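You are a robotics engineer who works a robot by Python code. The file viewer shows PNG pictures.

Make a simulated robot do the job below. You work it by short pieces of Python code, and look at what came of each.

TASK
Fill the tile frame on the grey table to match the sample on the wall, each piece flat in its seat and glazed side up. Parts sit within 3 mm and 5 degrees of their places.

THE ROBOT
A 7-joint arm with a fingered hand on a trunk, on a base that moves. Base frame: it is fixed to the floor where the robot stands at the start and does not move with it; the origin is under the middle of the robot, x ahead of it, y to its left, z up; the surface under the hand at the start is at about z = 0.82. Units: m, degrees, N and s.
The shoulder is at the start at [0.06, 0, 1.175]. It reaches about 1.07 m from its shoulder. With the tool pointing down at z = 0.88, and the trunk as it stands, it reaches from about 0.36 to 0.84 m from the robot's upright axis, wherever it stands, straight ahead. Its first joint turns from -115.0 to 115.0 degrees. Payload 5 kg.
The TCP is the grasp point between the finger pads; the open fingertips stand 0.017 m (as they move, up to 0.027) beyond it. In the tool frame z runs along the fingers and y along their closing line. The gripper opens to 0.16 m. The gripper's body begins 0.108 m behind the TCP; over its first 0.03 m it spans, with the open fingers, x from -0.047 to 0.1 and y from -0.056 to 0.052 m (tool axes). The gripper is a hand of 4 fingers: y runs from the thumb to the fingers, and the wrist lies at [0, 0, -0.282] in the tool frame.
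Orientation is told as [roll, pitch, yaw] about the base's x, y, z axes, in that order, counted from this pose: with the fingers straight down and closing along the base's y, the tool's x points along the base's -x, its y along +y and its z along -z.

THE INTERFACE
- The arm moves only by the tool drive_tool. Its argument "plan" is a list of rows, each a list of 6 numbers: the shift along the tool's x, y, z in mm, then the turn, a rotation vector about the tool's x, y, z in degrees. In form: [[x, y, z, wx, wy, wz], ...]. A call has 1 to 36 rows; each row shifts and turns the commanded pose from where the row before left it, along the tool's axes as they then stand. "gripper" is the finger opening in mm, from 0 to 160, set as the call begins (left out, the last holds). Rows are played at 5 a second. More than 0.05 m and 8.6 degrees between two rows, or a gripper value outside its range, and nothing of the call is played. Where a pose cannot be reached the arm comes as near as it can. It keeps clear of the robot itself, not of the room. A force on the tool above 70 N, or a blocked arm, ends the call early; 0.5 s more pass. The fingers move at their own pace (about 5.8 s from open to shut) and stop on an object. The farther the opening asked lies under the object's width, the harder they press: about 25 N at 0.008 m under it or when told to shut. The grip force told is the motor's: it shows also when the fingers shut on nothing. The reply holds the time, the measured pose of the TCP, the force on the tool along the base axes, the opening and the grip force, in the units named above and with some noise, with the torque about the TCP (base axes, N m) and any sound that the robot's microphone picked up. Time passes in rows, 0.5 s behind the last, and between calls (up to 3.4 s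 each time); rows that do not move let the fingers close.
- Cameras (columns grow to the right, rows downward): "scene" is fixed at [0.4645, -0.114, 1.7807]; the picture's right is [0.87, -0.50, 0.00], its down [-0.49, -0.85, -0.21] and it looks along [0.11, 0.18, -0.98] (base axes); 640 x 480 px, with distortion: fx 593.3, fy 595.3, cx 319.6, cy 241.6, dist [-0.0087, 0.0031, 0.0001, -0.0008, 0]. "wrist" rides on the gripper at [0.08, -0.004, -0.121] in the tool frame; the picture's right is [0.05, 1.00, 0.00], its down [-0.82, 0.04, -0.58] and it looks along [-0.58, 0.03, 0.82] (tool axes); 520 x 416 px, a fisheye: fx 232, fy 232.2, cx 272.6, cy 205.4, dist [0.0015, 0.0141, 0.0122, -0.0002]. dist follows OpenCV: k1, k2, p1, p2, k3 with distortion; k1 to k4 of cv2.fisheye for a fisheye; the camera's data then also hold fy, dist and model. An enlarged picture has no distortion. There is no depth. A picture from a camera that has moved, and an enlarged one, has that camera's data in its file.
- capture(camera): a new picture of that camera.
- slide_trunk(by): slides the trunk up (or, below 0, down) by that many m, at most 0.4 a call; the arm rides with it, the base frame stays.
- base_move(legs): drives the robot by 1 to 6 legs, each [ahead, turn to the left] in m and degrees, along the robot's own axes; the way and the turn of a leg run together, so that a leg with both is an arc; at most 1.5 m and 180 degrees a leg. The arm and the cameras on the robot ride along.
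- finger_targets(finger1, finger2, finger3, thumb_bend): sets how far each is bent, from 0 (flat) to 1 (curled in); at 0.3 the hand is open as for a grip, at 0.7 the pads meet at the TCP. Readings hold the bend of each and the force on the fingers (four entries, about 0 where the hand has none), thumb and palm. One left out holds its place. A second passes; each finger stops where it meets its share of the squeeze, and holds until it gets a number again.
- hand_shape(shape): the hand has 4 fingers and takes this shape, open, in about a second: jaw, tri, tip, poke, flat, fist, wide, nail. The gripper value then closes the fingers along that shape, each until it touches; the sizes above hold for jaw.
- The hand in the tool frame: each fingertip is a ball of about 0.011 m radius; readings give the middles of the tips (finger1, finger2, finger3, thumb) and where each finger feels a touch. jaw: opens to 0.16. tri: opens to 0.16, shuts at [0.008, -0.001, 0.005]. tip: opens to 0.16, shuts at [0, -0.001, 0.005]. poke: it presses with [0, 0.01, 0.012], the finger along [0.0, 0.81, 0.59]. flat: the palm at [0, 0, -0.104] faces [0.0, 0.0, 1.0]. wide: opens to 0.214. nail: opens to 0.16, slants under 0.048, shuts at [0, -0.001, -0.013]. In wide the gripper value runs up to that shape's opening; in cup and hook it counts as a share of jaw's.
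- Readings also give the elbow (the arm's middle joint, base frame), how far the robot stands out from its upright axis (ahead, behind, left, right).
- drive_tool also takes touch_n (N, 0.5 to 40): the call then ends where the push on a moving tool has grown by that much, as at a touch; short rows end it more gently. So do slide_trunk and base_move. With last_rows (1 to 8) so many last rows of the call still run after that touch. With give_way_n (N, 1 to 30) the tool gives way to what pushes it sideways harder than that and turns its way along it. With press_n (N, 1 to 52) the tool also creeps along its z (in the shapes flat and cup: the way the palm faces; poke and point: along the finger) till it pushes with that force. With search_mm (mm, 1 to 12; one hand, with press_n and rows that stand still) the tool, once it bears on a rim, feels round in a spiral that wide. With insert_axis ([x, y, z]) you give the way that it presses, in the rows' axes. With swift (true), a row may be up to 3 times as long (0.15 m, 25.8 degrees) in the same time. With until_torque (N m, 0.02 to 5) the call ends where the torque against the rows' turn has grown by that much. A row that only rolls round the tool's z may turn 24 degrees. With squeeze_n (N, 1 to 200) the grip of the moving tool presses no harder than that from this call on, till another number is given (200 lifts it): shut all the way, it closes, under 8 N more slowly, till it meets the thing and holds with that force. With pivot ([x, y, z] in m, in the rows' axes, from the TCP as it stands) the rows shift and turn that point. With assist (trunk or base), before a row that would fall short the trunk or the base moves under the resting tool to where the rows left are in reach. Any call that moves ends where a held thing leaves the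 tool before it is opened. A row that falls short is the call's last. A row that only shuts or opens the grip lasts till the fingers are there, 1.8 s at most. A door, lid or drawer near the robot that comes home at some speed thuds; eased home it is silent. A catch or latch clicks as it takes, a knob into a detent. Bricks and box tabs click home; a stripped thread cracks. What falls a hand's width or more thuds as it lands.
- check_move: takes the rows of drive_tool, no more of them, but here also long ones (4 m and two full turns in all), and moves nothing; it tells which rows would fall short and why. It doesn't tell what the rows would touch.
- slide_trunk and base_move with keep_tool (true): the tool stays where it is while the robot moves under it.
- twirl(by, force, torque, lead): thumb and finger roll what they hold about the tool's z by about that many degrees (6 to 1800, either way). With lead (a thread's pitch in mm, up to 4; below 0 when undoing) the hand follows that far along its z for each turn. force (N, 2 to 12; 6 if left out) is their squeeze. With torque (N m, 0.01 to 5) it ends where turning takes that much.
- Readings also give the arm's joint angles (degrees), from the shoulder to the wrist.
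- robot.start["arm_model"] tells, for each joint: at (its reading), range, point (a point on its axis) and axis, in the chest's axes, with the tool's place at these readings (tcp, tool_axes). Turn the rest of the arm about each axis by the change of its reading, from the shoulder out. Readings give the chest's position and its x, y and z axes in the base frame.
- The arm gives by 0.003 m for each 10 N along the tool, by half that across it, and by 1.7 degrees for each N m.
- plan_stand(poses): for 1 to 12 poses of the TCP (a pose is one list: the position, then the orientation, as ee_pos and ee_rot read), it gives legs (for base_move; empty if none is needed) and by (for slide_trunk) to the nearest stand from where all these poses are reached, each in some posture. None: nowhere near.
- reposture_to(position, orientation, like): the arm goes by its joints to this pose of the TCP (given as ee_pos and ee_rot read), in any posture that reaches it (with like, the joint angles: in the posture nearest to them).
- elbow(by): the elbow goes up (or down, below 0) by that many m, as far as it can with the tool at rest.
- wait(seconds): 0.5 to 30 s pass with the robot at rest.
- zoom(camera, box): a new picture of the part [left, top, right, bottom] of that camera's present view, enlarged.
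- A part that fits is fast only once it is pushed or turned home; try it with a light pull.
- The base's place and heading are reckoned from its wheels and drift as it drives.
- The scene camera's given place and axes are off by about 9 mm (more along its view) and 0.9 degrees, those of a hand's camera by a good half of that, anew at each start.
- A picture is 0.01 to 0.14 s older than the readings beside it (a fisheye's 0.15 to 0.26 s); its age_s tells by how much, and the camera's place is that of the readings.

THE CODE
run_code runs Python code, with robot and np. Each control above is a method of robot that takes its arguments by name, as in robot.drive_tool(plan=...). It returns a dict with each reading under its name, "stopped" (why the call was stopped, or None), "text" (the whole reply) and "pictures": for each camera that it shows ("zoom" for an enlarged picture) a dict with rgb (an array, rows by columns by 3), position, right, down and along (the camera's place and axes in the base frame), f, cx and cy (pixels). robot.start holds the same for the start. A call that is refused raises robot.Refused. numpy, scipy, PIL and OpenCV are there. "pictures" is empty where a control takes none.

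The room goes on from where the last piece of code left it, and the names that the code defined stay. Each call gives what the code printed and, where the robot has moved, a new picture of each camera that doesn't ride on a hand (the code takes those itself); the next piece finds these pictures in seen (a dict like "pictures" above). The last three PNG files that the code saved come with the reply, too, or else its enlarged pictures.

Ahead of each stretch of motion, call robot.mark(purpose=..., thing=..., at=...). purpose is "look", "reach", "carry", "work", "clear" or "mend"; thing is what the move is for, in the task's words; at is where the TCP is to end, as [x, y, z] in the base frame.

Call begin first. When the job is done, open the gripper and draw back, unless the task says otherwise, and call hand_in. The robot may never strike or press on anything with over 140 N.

Request:
begin()

```text
The code runs in /workdir/runs/start0.
t: 0.0
ee_pos: [0.5784, 0.2048, 1.0781]
ee_rot: [0.0, 0.1, -0.1]
wrist_force: [-0.7, 0.6, 0.8]
wrist_torque: [0.0, 0.03, 0.02]
opening: 0.1599
finger_force: 0.0
shape: jaw
bend: [0.3, 0.3, 0.3, 0.3]
finger forces: [0.0, 0.0, 0.1, 0.0, 0.1, 0.0]
fingertips: [[0.0299, 0.0902, 0.0077], [-0.0003, 0.0898, 0.0076], [-0.0299, 0.0896, 0.0068], [-0.0003, -0.0921, 0.0039]]
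joint angles: [-9.9, 24.6, 15.0, 94.6, -27.2, 72.6, -83.3]
elbow: [0.2479, 0.0464, 1.5108]
trunk travel left (down, up): [-0.784, 0.206]
robot x, y, heading: [-0.0008, 0.0027, 0.2]
stands out: [0.634, 0.302, 0.345, 0.345]
chest position: [0.0, 0.0008, 1.1756]
chest axes: [[1.0, 0.0, 0.0], [0.0, 1.0, -0.0001], [0.0, 0.0001, 1.0]]
at 0 s; pictures: scene
```

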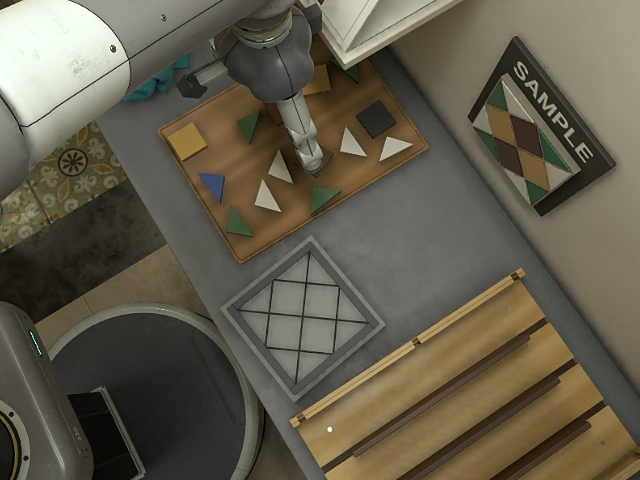

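```python
from PIL import Image
import cv2
print(robot.start.keys())
print(robot.start['arm_model'])
def save(p,name,scale=1):
    im=Image.fromarray(np.asarray(p['rgb'] if isinstance(p,dict) else p).astype(np.uint8))
    if scale!=1: im=im.resize((int(im.width*scale),int(im.height*scale)),Image.LANCZOS)
    im.save(name)
r=robot.zoom(camera='scene',box=[450,30,630,220]); zs=r['pictures']['zoom']; save(zs,'sample.png')
print({k:v for k,v in zs.items() if k!='rgb'}, zs['rgb'].shape)
r=robot.zoom(camera='scene',box=[210,225,400,410]); zf=r['pictures']['zoom']; save(zf,'frame.png')
r=robot.capture(camera='wrist'); w0=r['pictures']['wrist']; save(w0,'w0.png',2)
print({k:v for k,v in w0.items() if k!='rgb'})
```

```text
dict_keys(['stopped', 'text', 't', 'ee_pos', 'ee_rot', 'wrist_force', 'wrist_torque', 'opening', 'finger_force', 'shape', 'bend', 'finger forces', 'fingertips', 'joint angles', 'elbow', 'trunk travel left (down, up)', 'robot x, y, heading', 'stands out', 'chest position', 'chest axes', 'pictures', 'arm_model'])
{'at': [-9.88, 24.64, 14.97, 94.59, -27.18, 72.59, -83.3], 'range': [[-112.0, 112.0], [-18.0, 155.0], [-147.0, 147.0], [2.0, 147.0], [-164.0, 164.0], [-164.0, 164.0], [-172.0, 172.0]], 'point': [[0.06, -0.0001, -0.1], [0.06, -0.0001, 0.0], [0.1076, 0.0082, 0.1055], [0.2513, 0.0436, 0.3358], [0.3689, 0.0978, 0.3107], [0.5788, 0.2042, 0.1839], [0.5789, 0.2042, 0.1139]], 'axis': [[0.0, 0.0001, -1.0], [-0.1715, 0.9852, 0.0001], [0.4107, 0.0714, 0.909], [-0.397, 0.9115, 0.1077], [0.7853, 0.3981, -0.4742], [-0.1009, 0.8602, -0.4999], [0.0003, 0.0004, -1.0]], 'slides': [False, False, False, False, False, False, False], 'tcp': [0.5789, 0.2043, -0.0978], 'tool_axes': [[-1.0, 0.0, -0.0003], [0.0, 1.0, 0.0004], [0.0003, 0.0004, -1.0]]}
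{'position': array([ 0.4645, -0.114 ,  1.7807]), 'right': array([ 0.8669, -0.4986,  0.    ]), 'down': array([-0.4871, -0.8469, -0.2131]), 'along': array([ 0.1062,  0.1847, -0.977 ]), 'f': 1497.0, 'cx': -176.7, 'cy': 534.2, 'age_s': 0.052} (480, 640, 3)
{'position': array([0.4995, 0.2017, 1.1982]), 'right': array([-5.060e-02,  9.988e-01, -9.000e-04]), 'down': array([0.815 , 0.0418, 0.5779]), 'along': array([ 0.5772,  0.0285, -0.8161]), 'f': 232.0, 'cx': 272.6, 'cy': 205.4, 'fy': 232.2, 'dist': array([ 0.0015,  0.0141,  0.0122, -0.0002]), 'model': 'fisheye', 'age_s': 0.168}
at 0 s; pictures: sample.png, frame.png, w0.png
```

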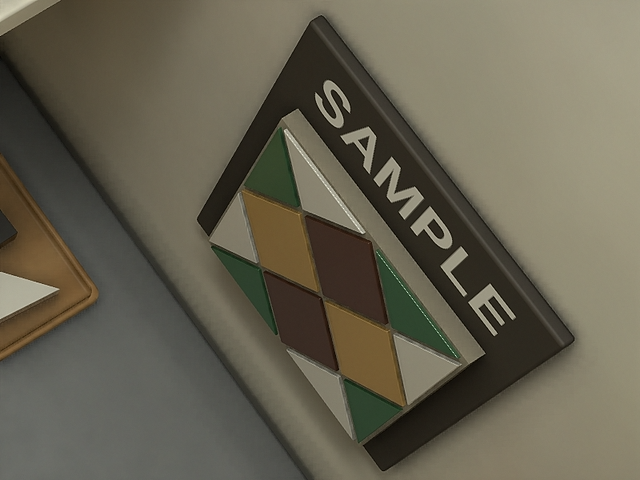

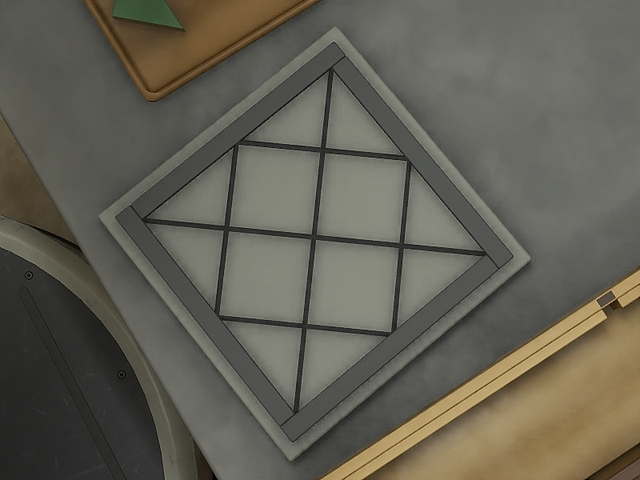

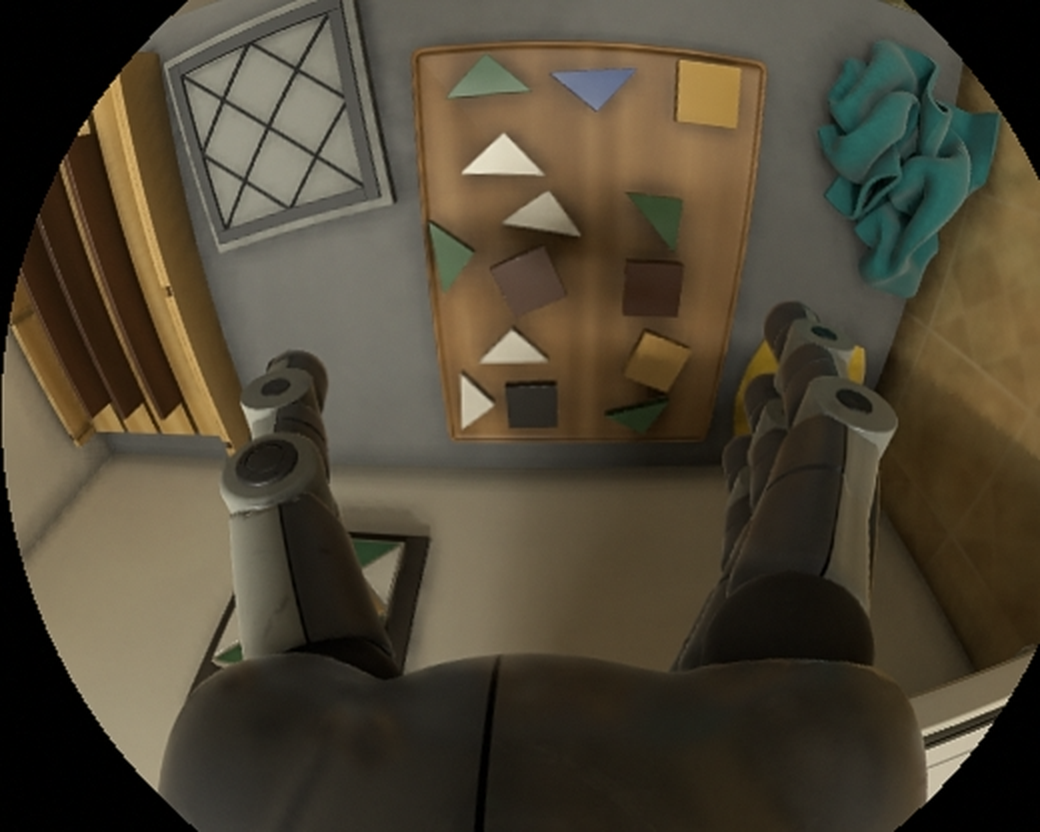

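```python
r=robot.zoom(camera='scene',box=[150,100,350,270]); z1=r['pictures']['zoom']; save(z1,'a.png',1.5)
r=robot.zoom(camera='scene',box=[280,40,440,190]); z2=r['pictures']['zoom']; save(z2,'b.png',1.5)
r=robot.zoom(camera='wrist',box=[190,10,400,230]); z3=r['pictures']['zoom']; save(z3,'c.png',2)
print({k:v for k,v in z3.items() if k!='rgb'}, z3['rgb'].shape)
```

```text
{'position': array([0.4995, 0.2017, 1.1982]), 'right': array([-5.060e-02,  9.988e-01, -9.000e-04]), 'down': array([0.815 , 0.0418, 0.5779]), 'along': array([ 0.5772,  0.0285, -0.8161]), 'f': 380.2, 'cx': 197.9, 'cy': 474.8, 'age_s': 0.168} (520, 520, 3)
at 0 s; pictures: a.png, b.png, c.png
```

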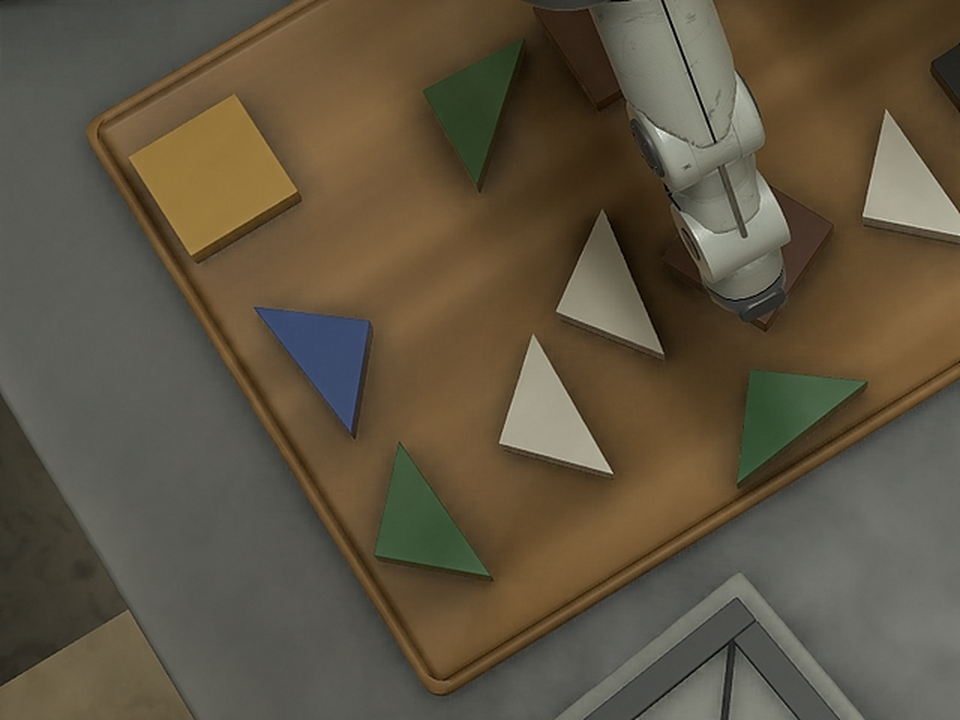

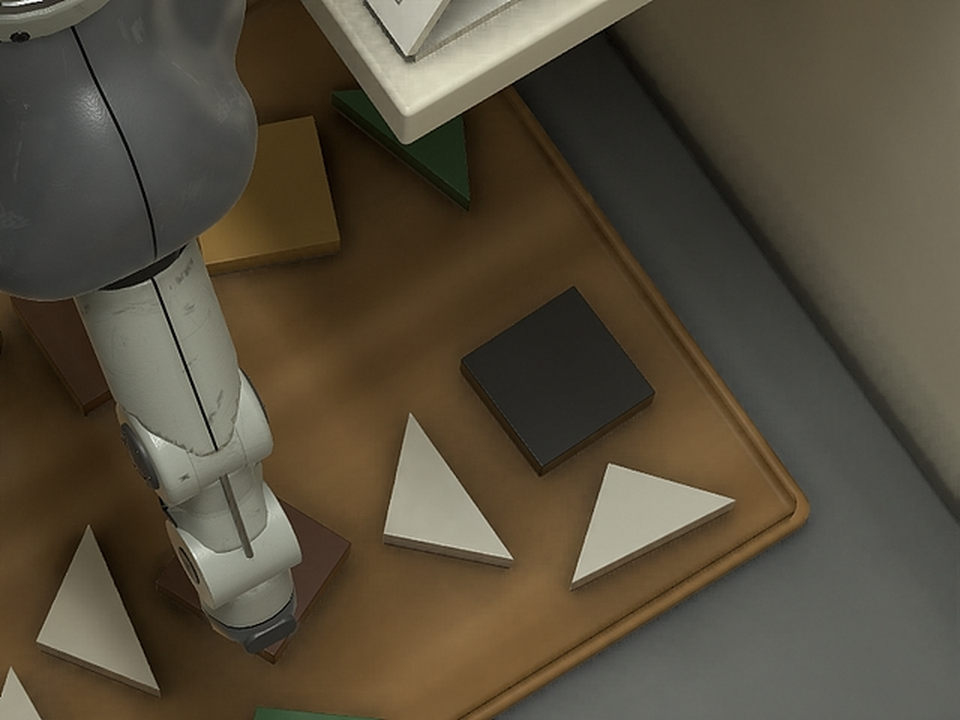

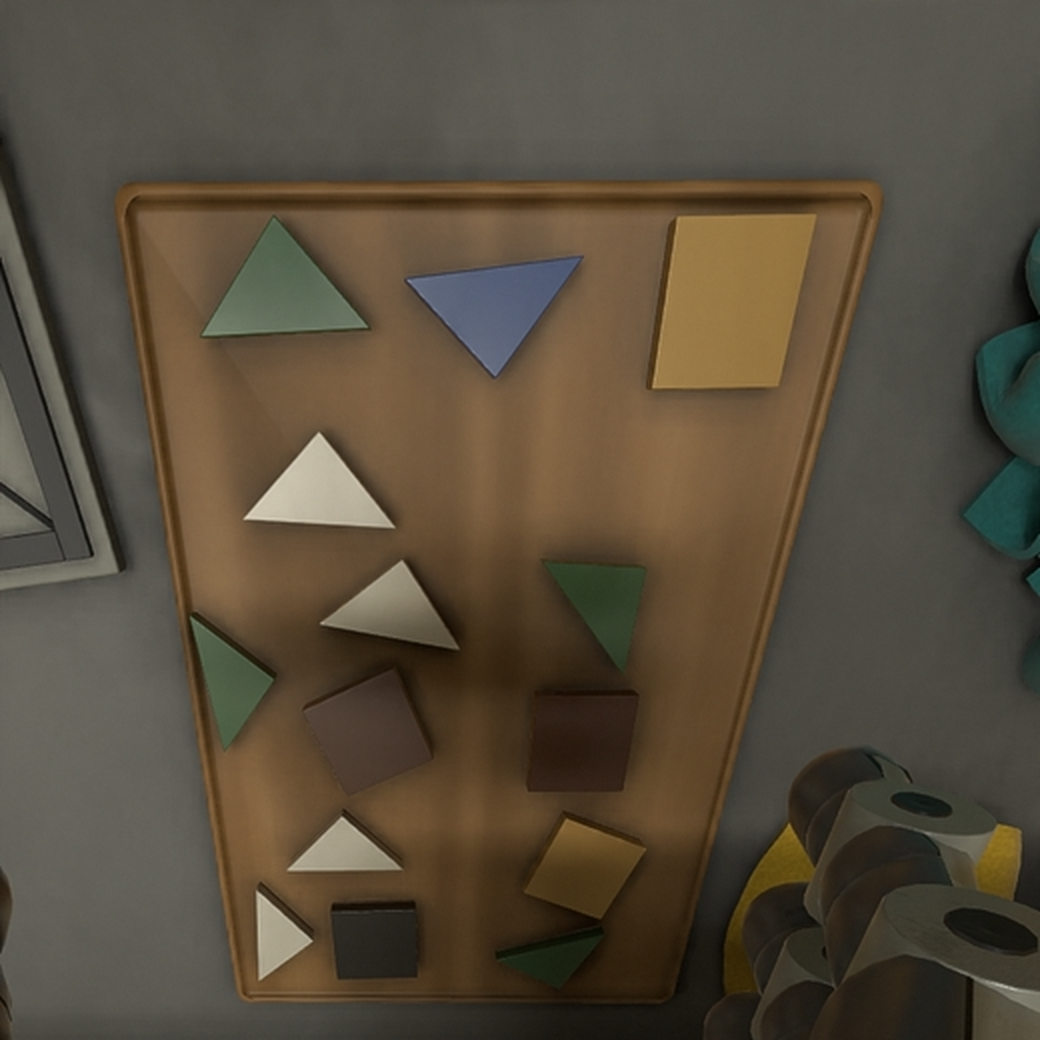

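```python
def Z(cam,box): return robot.zoom(camera=cam,box=[int(b) for b in box])['pictures']['zoom']
f1=Z('scene',[265,230,365,305]); save(f1,'a.png',1.6)
f2=Z('scene',[215,275,315,350]); save(f2,'b.png',1.6)
f3=Z('wrist',[75,0,205,130]); save(f3,'c.png',2)
for p in (f1,f2,f3): print({k:v for k,v in p.items() if k!='rgb'}, p['rgb'].shape)
```

```text
{'position': array([ 0.4645, -0.114 ,  1.7807]), 'right': array([ 0.8669, -0.4986,  0.    ]), 'down': array([-0.4871, -0.8469, -0.2131]), 'along': array([ 0.1062,  0.1847, -0.977 ]), 'f': 3796.6, 'cx': 349.4, 'cy': 74.7, 'age_s': 0.052} (480, 640, 3)
{'position': array([ 0.4645, -0.114 ,  1.7807]), 'right': array([ 0.8669, -0.4986,  0.    ]), 'down': array([-0.4871, -0.8469, -0.2131]), 'along': array([ 0.1062,  0.1847, -0.977 ]), 'f': 3796.6, 'cx': 669.4, 'cy': -212.1, 'age_s': 0.052} (480, 640, 3)
{'position': array([0.4995, 0.2017, 1.1982]), 'right': array([-5.060e-02,  9.988e-01, -9.000e-04]), 'down': array([0.815 , 0.0418, 0.5779]), 'along': array([ 0.5772,  0.0285, -0.8161]), 'f': 283.6, 'cx': 608.0, 'cy': 608.0, 'age_s': 0.168} (520, 520, 3)
at 0 s; pictures: a.png, b.png, c.png
```

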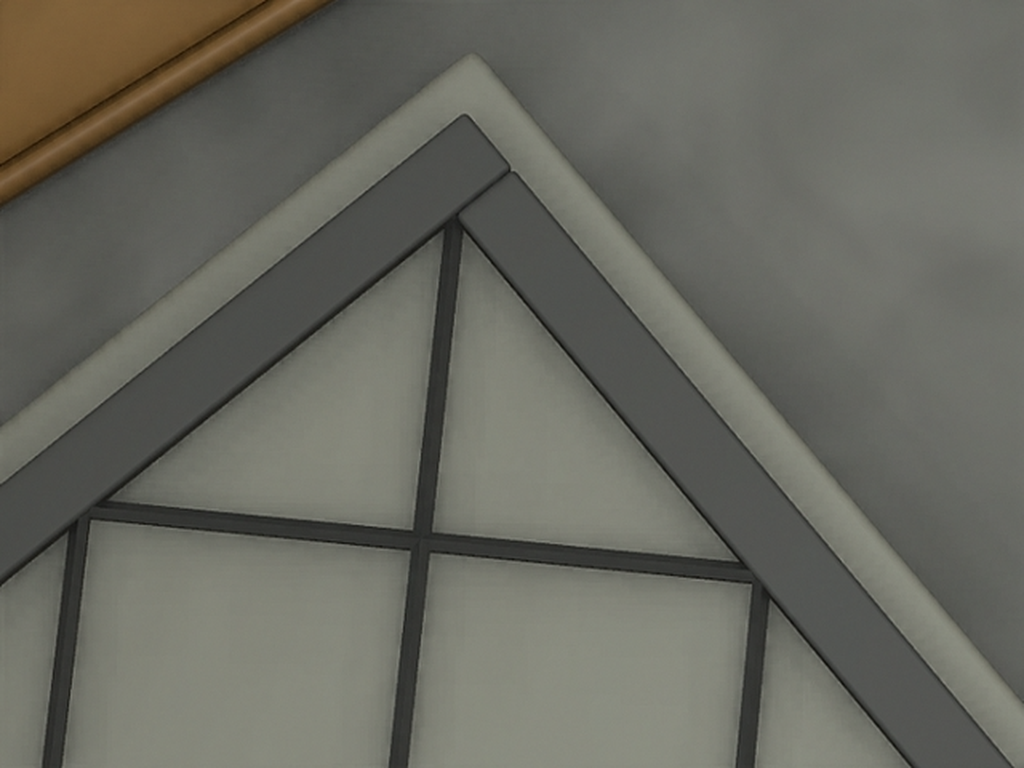

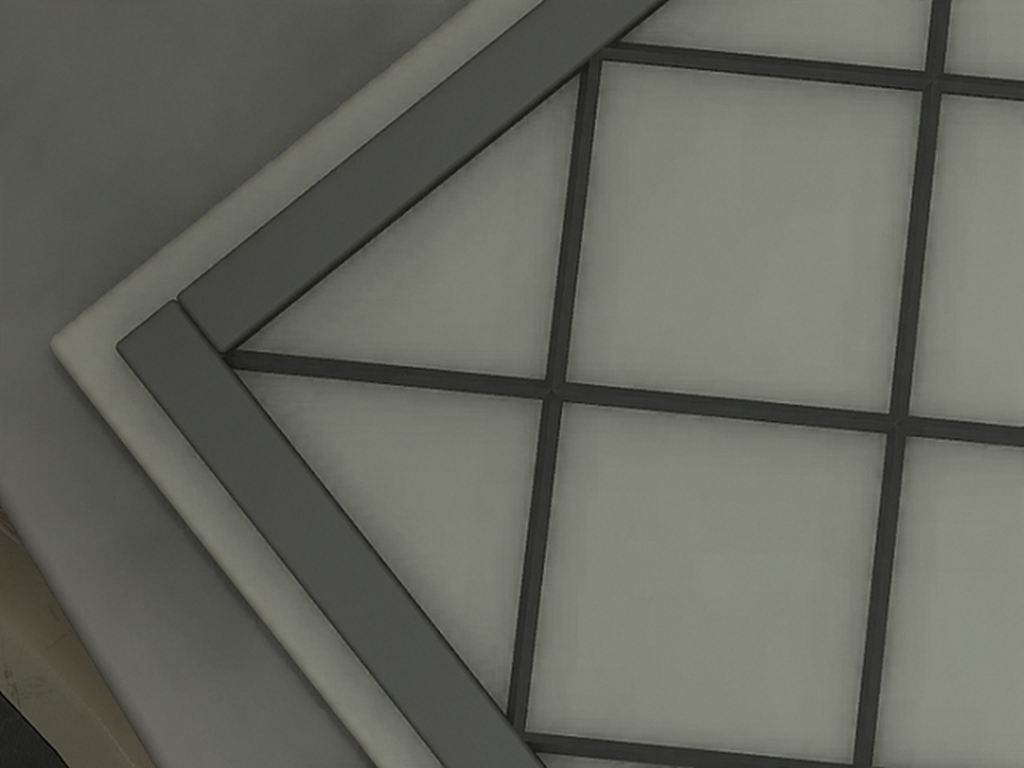

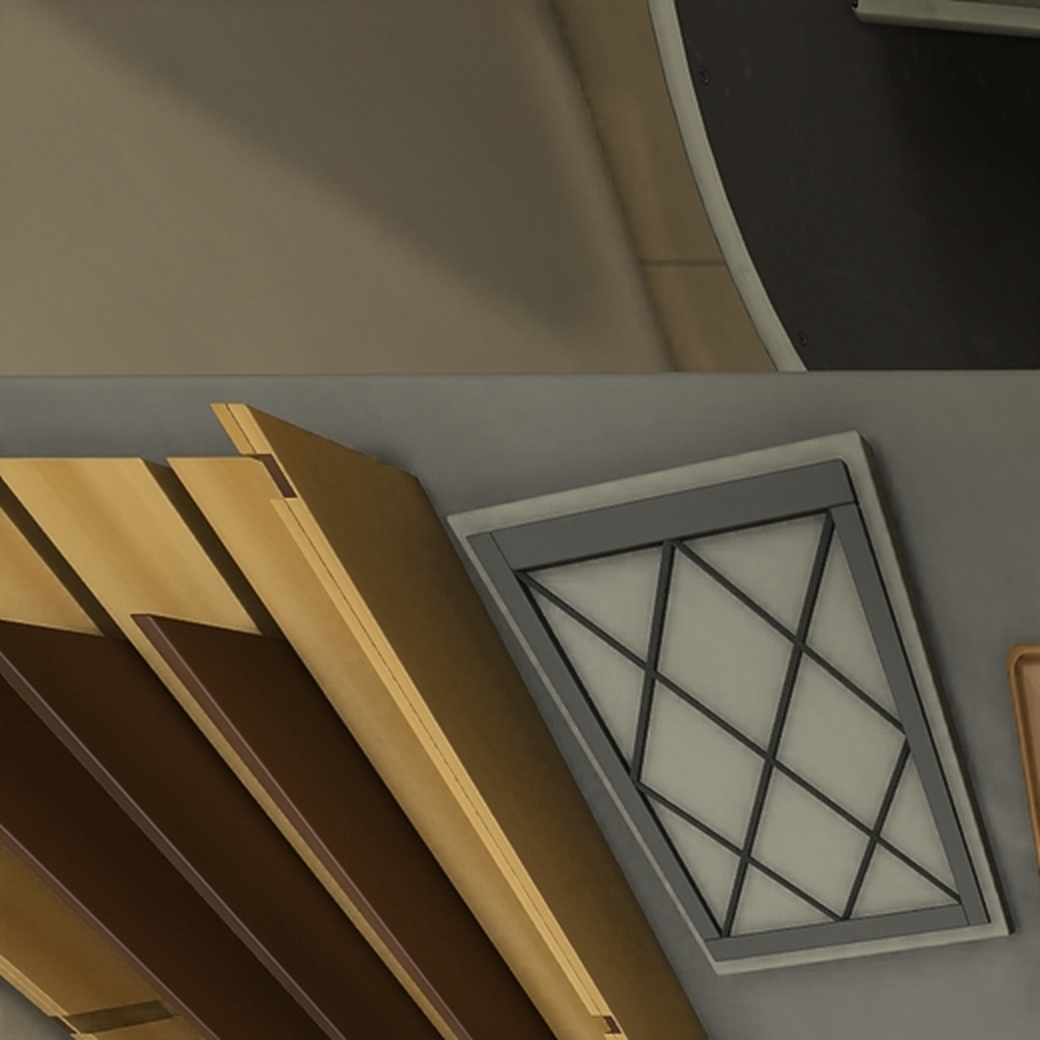

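```python
from scipy.spatial.transform import Rotation as Rot
from scipy.optimize import least_squares
np.set_printoptions(precision=4,suppress=True,linewidth=160)
def camR(p):
    M=np.stack([p['right'],p['down'],p['along']],1).astype(float)
    U,_,Vt=np.linalg.svd(M); return U@Vt
def cray(p,uv):
    uv=np.atleast_2d(np.asarray(uv,float))
    fx=p['f']; fy=p.get('fy',fx)
    K=np.array([[fx,0,p['cx']],[0,fy,p['cy']],[0,0,1.]])
    if p.get('model')=='fisheye':
        n=cv2.fisheye.undistortPoints(uv.reshape(-1,1,2),K,np.asarray(p['dist'],float)).reshape(-1,2)
    elif 'dist' in p:
        n=cv2.undistortPoints(uv.reshape(-1,1,2),K,np.asarray(p['dist'],float)).reshape(-1,2)
    else: n=(uv-[p['cx'],p['cy']])/[fx,fy]
    d=np.c_[n,np.ones(len(n))]
    return d/np.linalg.norm(d,axis=1,keepdims=True)
def ray(p,uv): return cray(p,uv)@camR(p).T
def onz(p,uv,z):
    d=ray(p,uv); o=np.asarray(p['position'])
    return o+d*((z-o[2])/d[:,2])[:,None]
def proj(p,X):
    X=np.atleast_2d(np.asarray(X,float)); c=(X-p['position'])@camR(p)
    fx=p['f']; fy=p.get('fy',fx)
    if p.get('model')=='fisheye':
        r=np.hypot(c[:,0],c[:,1])+1e-12; th=np.arctan2(r,c[:,2]); k=p['dist']
        td=th*(1+k[0]*th**2+k[1]*th**4+k[2]*th**6+k[3]*th**8)
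        n=c[:,:2]*(td/r)[:,None]
    else:
        n=c[:,:2]/c[:,2:]
        if 'dist' in p:
            k1,k2,p1,p2,k3=p['dist']; x,y=n.T; r2=x*x+y*y; g=1+k1*r2+k2*r2**2+k3*r2**3
            n=np.c_[x*g+2*p1*x*y+p2*(r2+2*x*x), y*g+p1*(r2+2*y*y)+2*p2*x*y]
    return n*[fx,fy]+[p['cx'],p['cy']]
def tri(obs):
    A=np.zeros((3,3)); b=np.zeros(3)
    for p,uv in obs:
        d=ray(p,uv)[0]; M=np.eye(3)-np.outer(d,d); A+=M; b+=M@p['position']
    X=np.linalg.solve(A,b)
    e=[np.linalg.norm(np.cross(ray(p,uv)[0],X-p['position'])) for p,uv in obs]
    return X,np.array(e)
s0=robot.start['pictures']['scene']
A=np.array
print('frame centre',tri([(zf,(314.5,237.5)),(f3,A((770,759))/2)]))
print('frame cross',tri([(zf,(323,150.5)),(f3,A((876,835))/2)]))
print('frame cross',tri([(zf,(227,229)),(f3,A((802,643))/2)]))
print('ochre corner',tri([(z1,A((129,158))/1.5),(z3,A((817,213))/2)]))
print('white corner',tri([(z1,A((499,441))/1.5),(z3,A((319,432))/2)]))
print('white far',tri([(z2,A((735,501))/1.5),(z3,A((259,980))/2)]))
print('rack near corner',tri([(s0,(291,419)),(f3,A((245,404))/2)]))
print('rack mid',tri([(s0,(415,340)),(f3,A((615,1020))/2)]))
print('rack bottom corner',onz(f3,A((418,478))/2,0.82))
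print('wall foot',onz(w0,A([(400,465),(560,468),(700,466)])/2,0.82), onz(s0,[(392,50),(520,228),(630,380)],0.82))
sh=Z('scene',[290,0,480,100]); save(sh,'a.png',1.5)
sh2=Z('wrist',[420,290,520,400]); save(sh2,'b.png',1.5)
save(s0,'c.png',2)
```

```text
frame centre (array([ 0.486 , -0.0269,  0.8275]), array([0.002, 0.002]))
frame cross (array([0.5166, 0.0176, 0.8276]), array([0.0014, 0.0014]))
frame cross (array([0.4418, 0.0045, 0.826 ]), array([0.002, 0.002]))
ochre corner (array([0.4351, 0.3456, 0.8385]), array([0.0028, 0.0028]))
white corner (array([0.5065, 0.1719, 0.8395]), array([0.0012, 0.0012]))
white far (array([0.7899, 0.1325, 0.8276]), array([0.0012, 0.0012]))
rack near corner (array([ 0.3951, -0.153 ,  0.8634]), array([0.0018, 0.0018]))
rack mid (array([ 0.6153, -0.1463,  0.86  ]), array([0.0006, 0.0006]))
rack bottom corner [[ 0.4    -0.1437  0.82  ]]
wall foot [[0.8507 0.0541 0.82  ]
 [0.8431 0.2351 0.82  ]
 [0.835  0.3954 0.82  ]] [[ 0.855   0.3056  0.82  ]
 [ 0.8704 -0.079   0.82  ]
 [ 0.8836 -0.371   0.82  ]]
at 0 s; pictures: a.png, b.png, c.png
```

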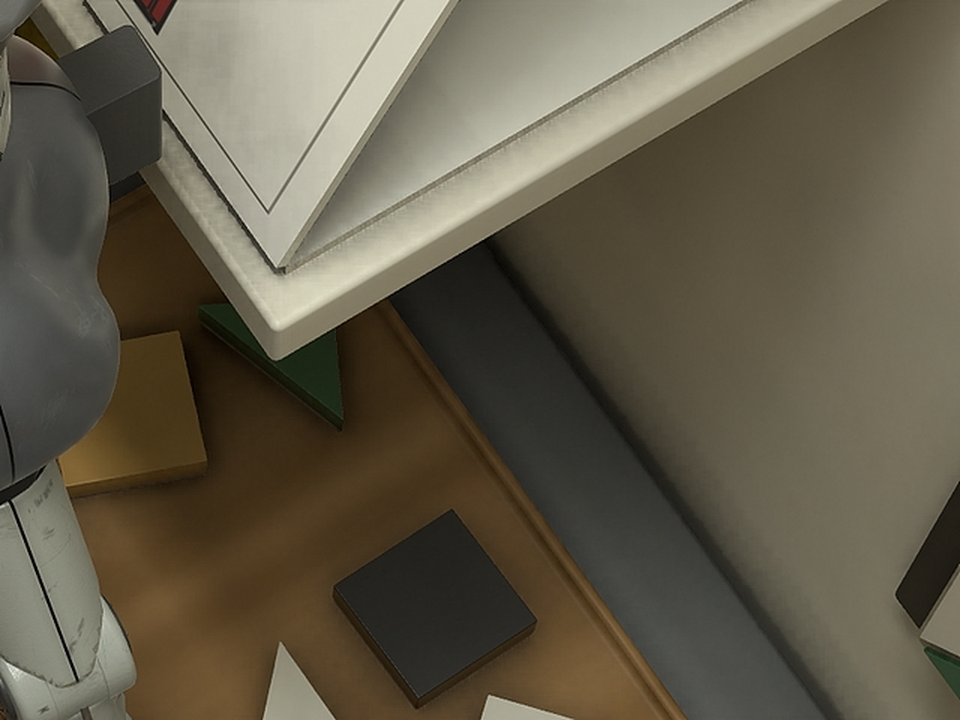

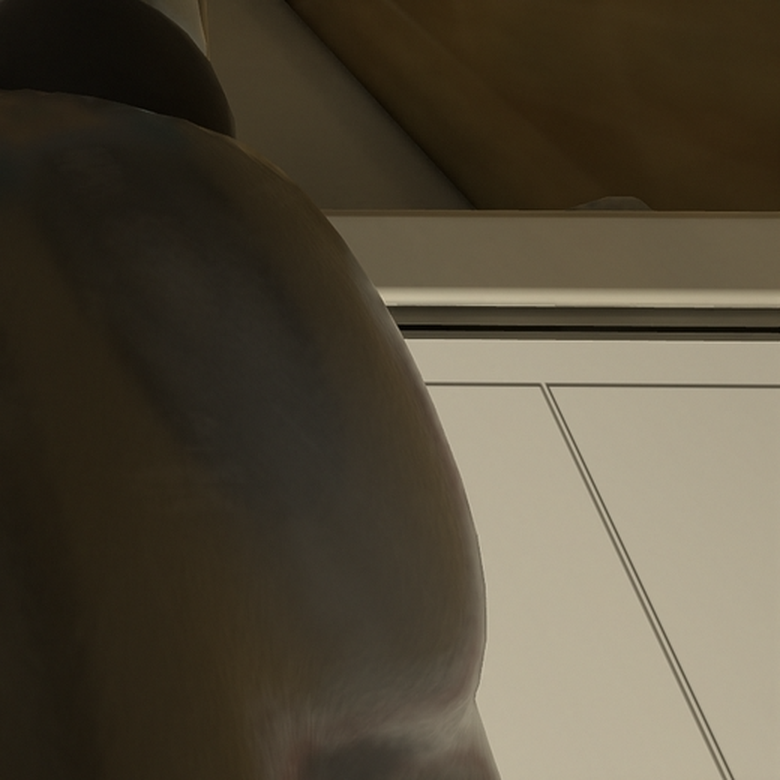

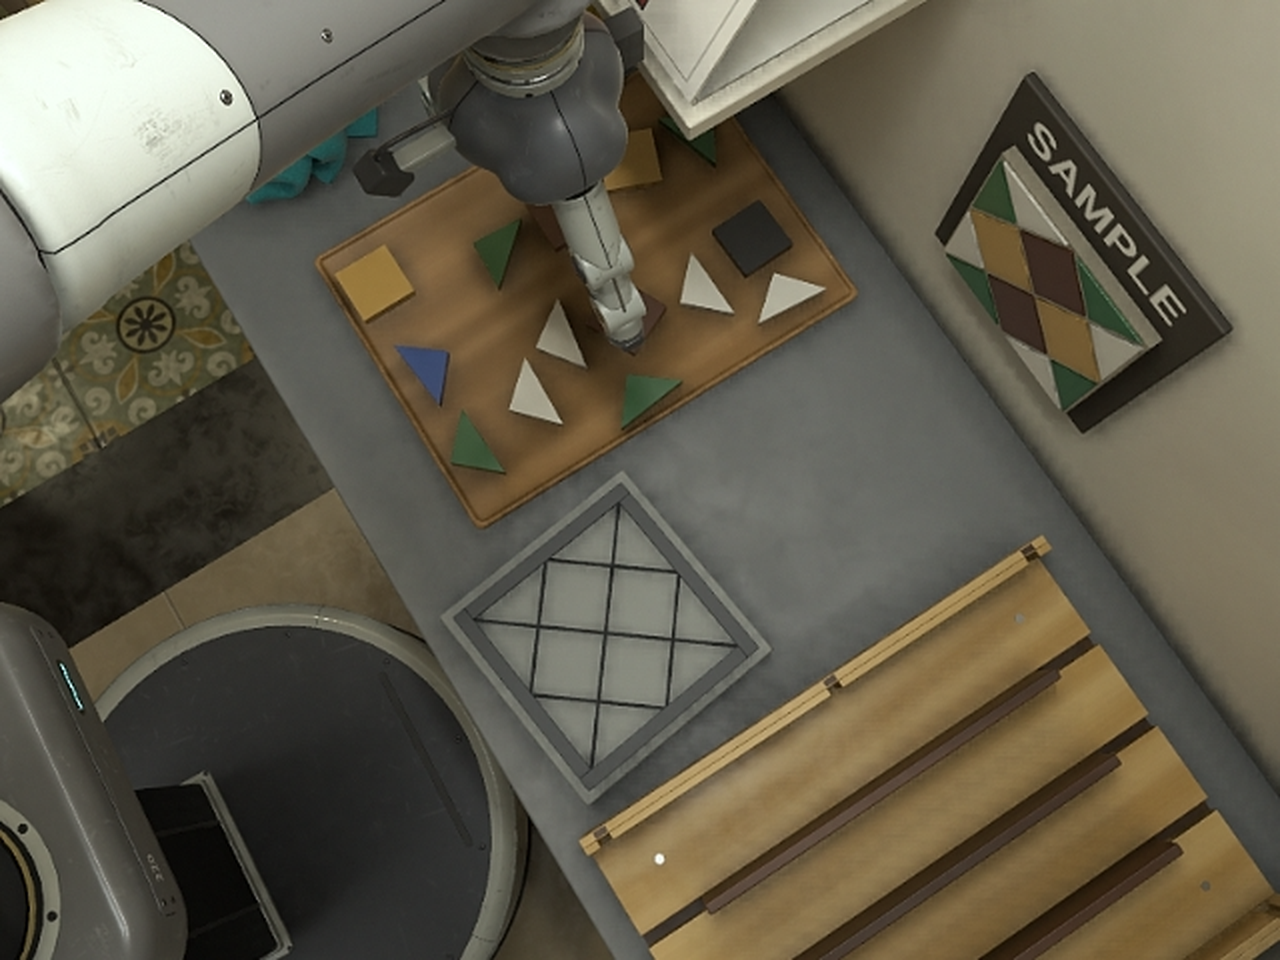

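```python
def xz_int(p1,uv1,p2,uv2):
    d1=ray(p1,uv1)[0][[0,2]]; d2=ray(p2,uv2)[0][[0,2]]
    o1=p1['position'][[0,2]]; o2=p2['position'][[0,2]]
    t=np.linalg.solve(np.c_[d1,-d2],o2-o1); return p1['position']+t[0]*ray(p1,uv1)[0]
for v in (212,290,305):
    print(v,'bottom',xz_int(sh,A((275,360))/1.5,sh2,A((600,v))/1.5),'top',xz_int(sh,A((279,330))/1.5,sh2,A((600,v))/1.5), ray(sh2,A((600,v))/1.5))
print('door bottom',xz_int(sh,A((279,268))/1.5,sh2,A((600,340))/1.5))
print('door line',xz_int(sh,A((268,212))/1.5,sh2,A((600,385))/1.5))
save(Z('wrist',[380,200,520,400]),'a.png',2)
save(Z('scene',[200,0,360,120]),'b.png',1.5)
```

```text
212 bottom [0.6564 0.1625 1.1606] top [0.6614 0.169  1.1594] [[ 0.5547  0.8213 -0.133 ]]
290 bottom [0.6515 0.1555 1.1764] top [0.6562 0.1616 1.1757] [[ 0.5972  0.7975 -0.0856]]
305 bottom [0.6507 0.1543 1.179 ] top [0.6553 0.1604 1.1784] [[ 0.6048  0.7927 -0.0768]]
door bottom [0.6613 0.1709 1.1834]
door line [0.6639 0.1806 1.1901]
at 0 s; pictures: a.png, b.png
```

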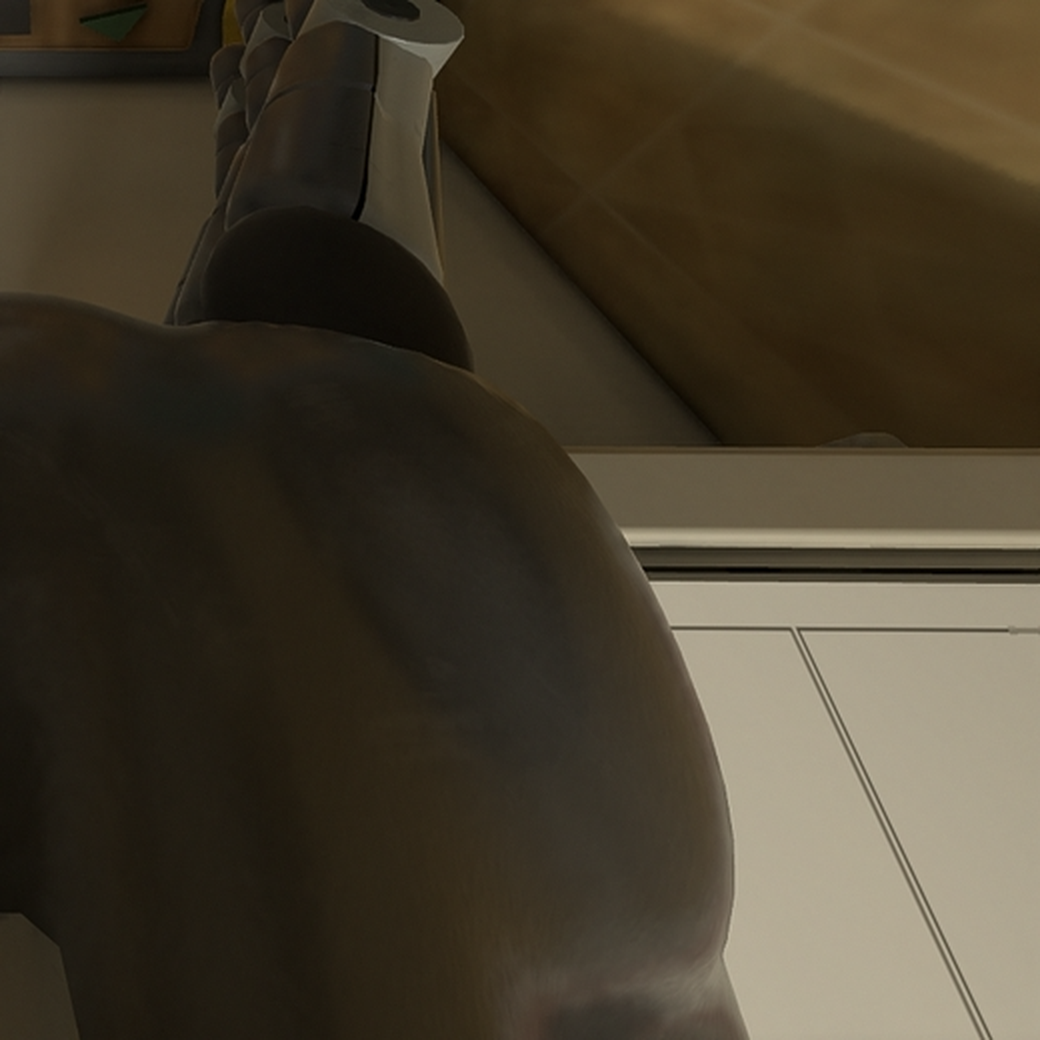

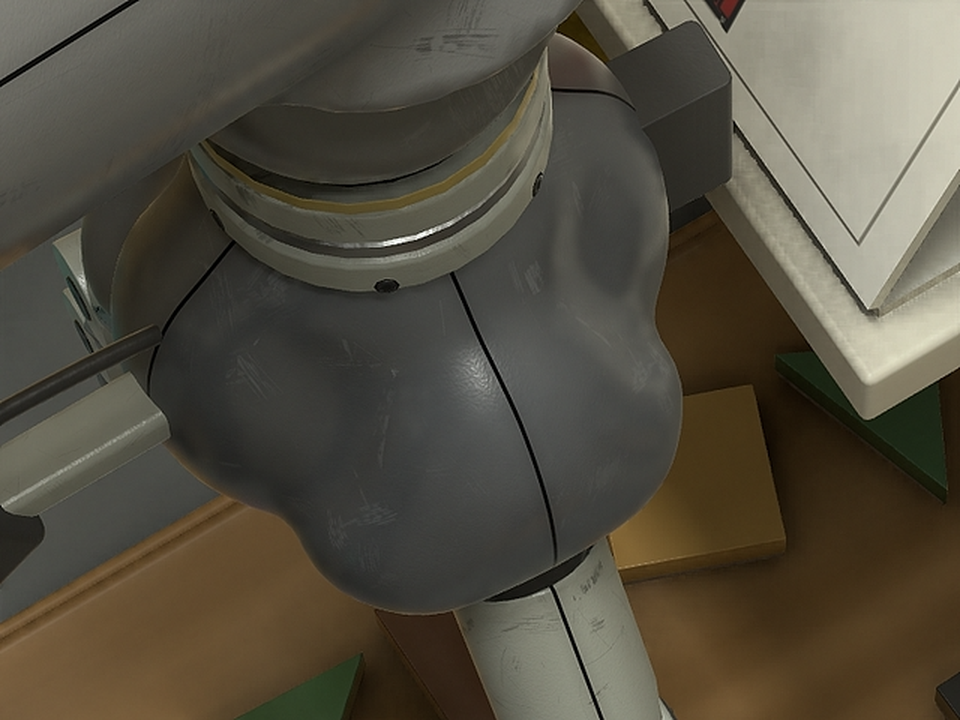

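```python
from scipy.ndimage import map_coordinates, gaussian_filter1d, gaussian_filter
def zoom_at(cam,pfull,X,half,aspect=None):
    uv=proj(pfull,X)[0]
    W,H=(640,480) if cam=='scene' else (520,416)
    hw=half*(4/3 if cam=='scene' else 1); hh=half
    l=np.clip(uv[0]-hw,0,W-2*hw); t=np.clip(uv[1]-hh,0,H-2*hh)
    return Z(cam,[l,t,l+2*hw,t+2*hh])
def rect(p,c,z,half,res=0.0002,ang=0):
    n=int(2*half/res); g=(np.arange(n)-n/2+.5)*res
    a,b=np.meshgrid(-g,-g,indexing='ij')  # rows: -x ; cols: -y
    ca,sa=np.cos(np.radians(ang)),np.sin(np.radians(ang))
    X=np.c_[(c[0]+ca*a-sa*b).ravel(),(c[1]+sa*a+ca*b).ravel(),np.full(a.size,z)]
    uv=proj(p,X).reshape(n,n,2).astype(np.float32)
    return cv2.remap(np.asarray(p['rgb']),uv[...,0],uv[...,1],cv2.INTER_CUBIC)
o1=zoom_at('scene',s0,onz(s0,(187,141),0.835),30); save(o1,'a.png',1.5)
t1=zoom_at('scene',s0,onz(s0,(267,197),0.835),30); save(t1,'b.png',1.5)
r1=zoom_at('scene',s0,onz(s0,(272,281),0.835),15); 
im=np.clip((r1['rgb'].astype(float)-20)*2.2,0,255); save(im,'c.png',1.5)
print(o1['f'],t1['f'],r1['f'])
```

```text
4740.0 4749.6 9385.3
at 0 s; pictures: a.png, b.png, c.png
```

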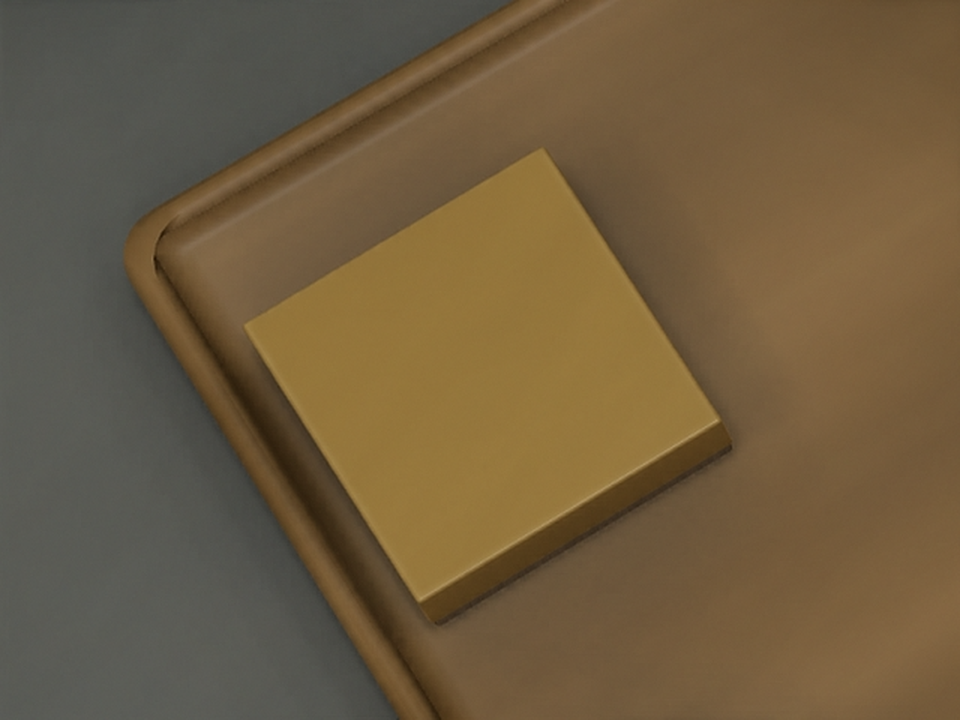

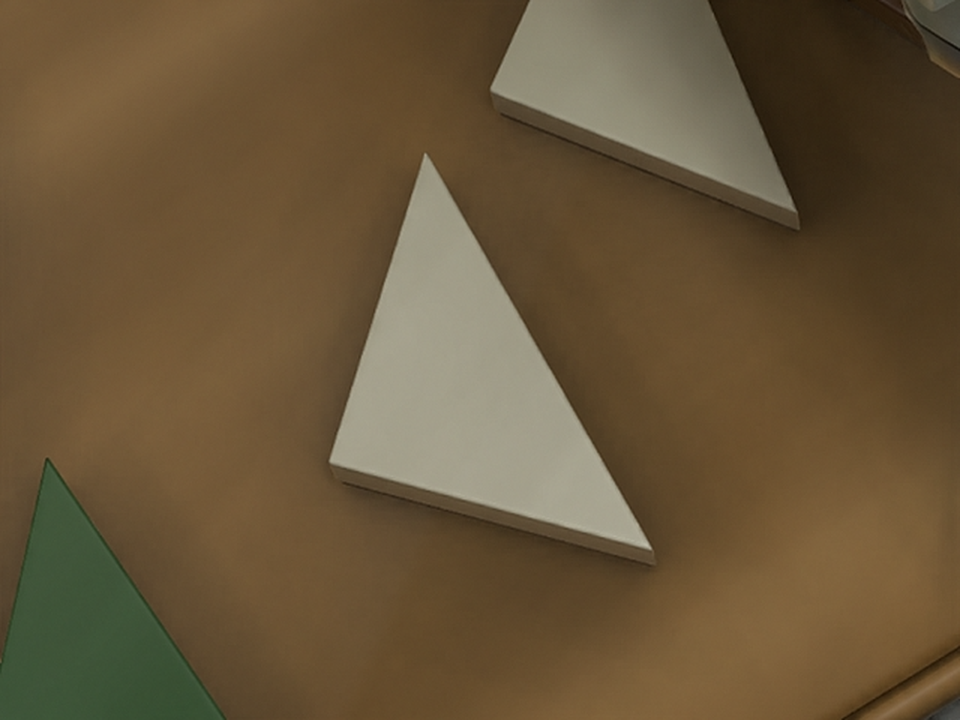

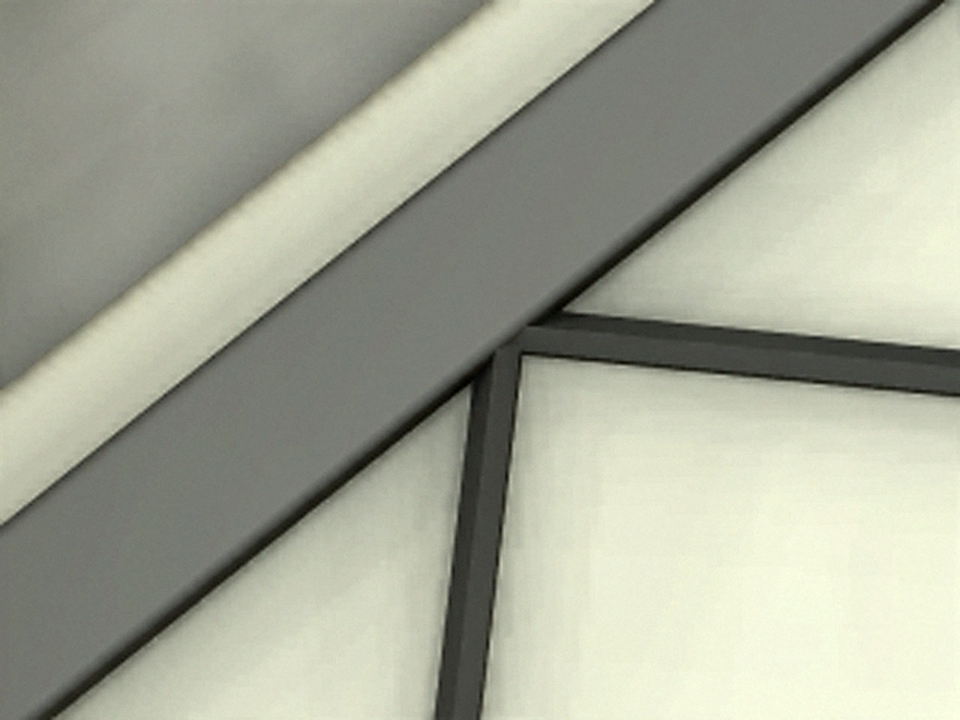

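```python
for zt in (0.834,):
    P=onz(o1,A([(245,324),(543,148),(721,419),(419,602)])/1.5,zt); print(P, np.linalg.norm(P-np.roll(P,1,0),axis=1))
    for th in (0.008,0.009,0.010,0.011,0.012): print(th,proj(o1,P[2:]-[0,0,th]).ravel()*1.5)
    P=onz(t1,A([(426,152),(329,462),(653,550)])/1.5,zt); print(P, np.linalg.norm(P-np.roll(P,1,0),axis=1))
    for th in (0.008,0.009,0.010,0.011,0.012): print(th,proj(t1,P[1:]-[0,0,th]).ravel()*1.5)
P=onz(f2,A([(553,391),(899,426),(934,83)])/1.6,0.828); print(P,np.linalg.norm(P-np.roll(P,1,0),axis=1))
P=onz(zf,A([(332,68),(145,220),(296,412),(486,254)]),0.83); print(P,np.linalg.norm(P-np.roll(P,1,0),axis=1))
fz=zoom_at('wrist',w0,[0.486,-0.027,0.827],14); im=np.clip((fz['rgb'].astype(float)-10)*1.6,0,255); save(im,'a.png',2)
fz2=zoom_at('wrist',w0,[0.50,-0.103,0.827],14); im=np.clip((fz2['rgb'].astype(float)-10)*1.6,0,255); save(im,'b.png',2)
fz3=zoom_at('wrist',w0,[0.555,0.07,0.827],20); im=np.clip((fz3['rgb'].astype(float)-10)*1.6,0,255); save(im,'c.png',2)
```

```text
[[0.4337 0.351  0.834 ]
 [0.4826 0.3537 0.834 ]
 [0.4856 0.3047 0.834 ]
 [0.4362 0.3017 0.834 ]] [0.0494 0.0489 0.0491 0.0495]
0.008 [731.4092 439.8895 431.8145 621.5891]
0.009 [732.6991 442.4781 433.4023 624.0163]
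0.01 [733.9864 445.0616 434.987  626.4389]
0.011 [735.2713 447.6402 436.5687 628.8568]
0.012 [736.5538 450.2138 438.1473 631.27  ]
[[0.5383 0.2056 0.834 ]
 [0.5051 0.173  0.834 ]
 [0.5377 0.1398 0.834 ]] [0.0659 0.0465 0.0466]
0.008 [335.1769 477.7678 656.6289 565.1139]
0.009 [335.9422 479.7212 657.0785 566.9863]
0.01 [336.7059 481.6709 657.5272 568.8551]
0.011 [337.4682 483.6167 657.975  570.7201]
0.012 [338.2289 485.5586 658.422  572.5815]
[[ 0.4395  0.0052  0.828 ]
 [ 0.4838 -0.0266  0.828 ]
 [ 0.5152  0.0177  0.828 ]] [0.0767 0.0544 0.0543]
[[ 0.5458  0.0599  0.83  ]
 [ 0.3989  0.0344  0.83  ]
 [ 0.4229 -0.112   0.83  ]
 [ 0.57   -0.0881  0.83  ]] [0.1499 0.1492 0.1484 0.149 ]
at 0 s; pictures: a.png, b.png, c.png
```

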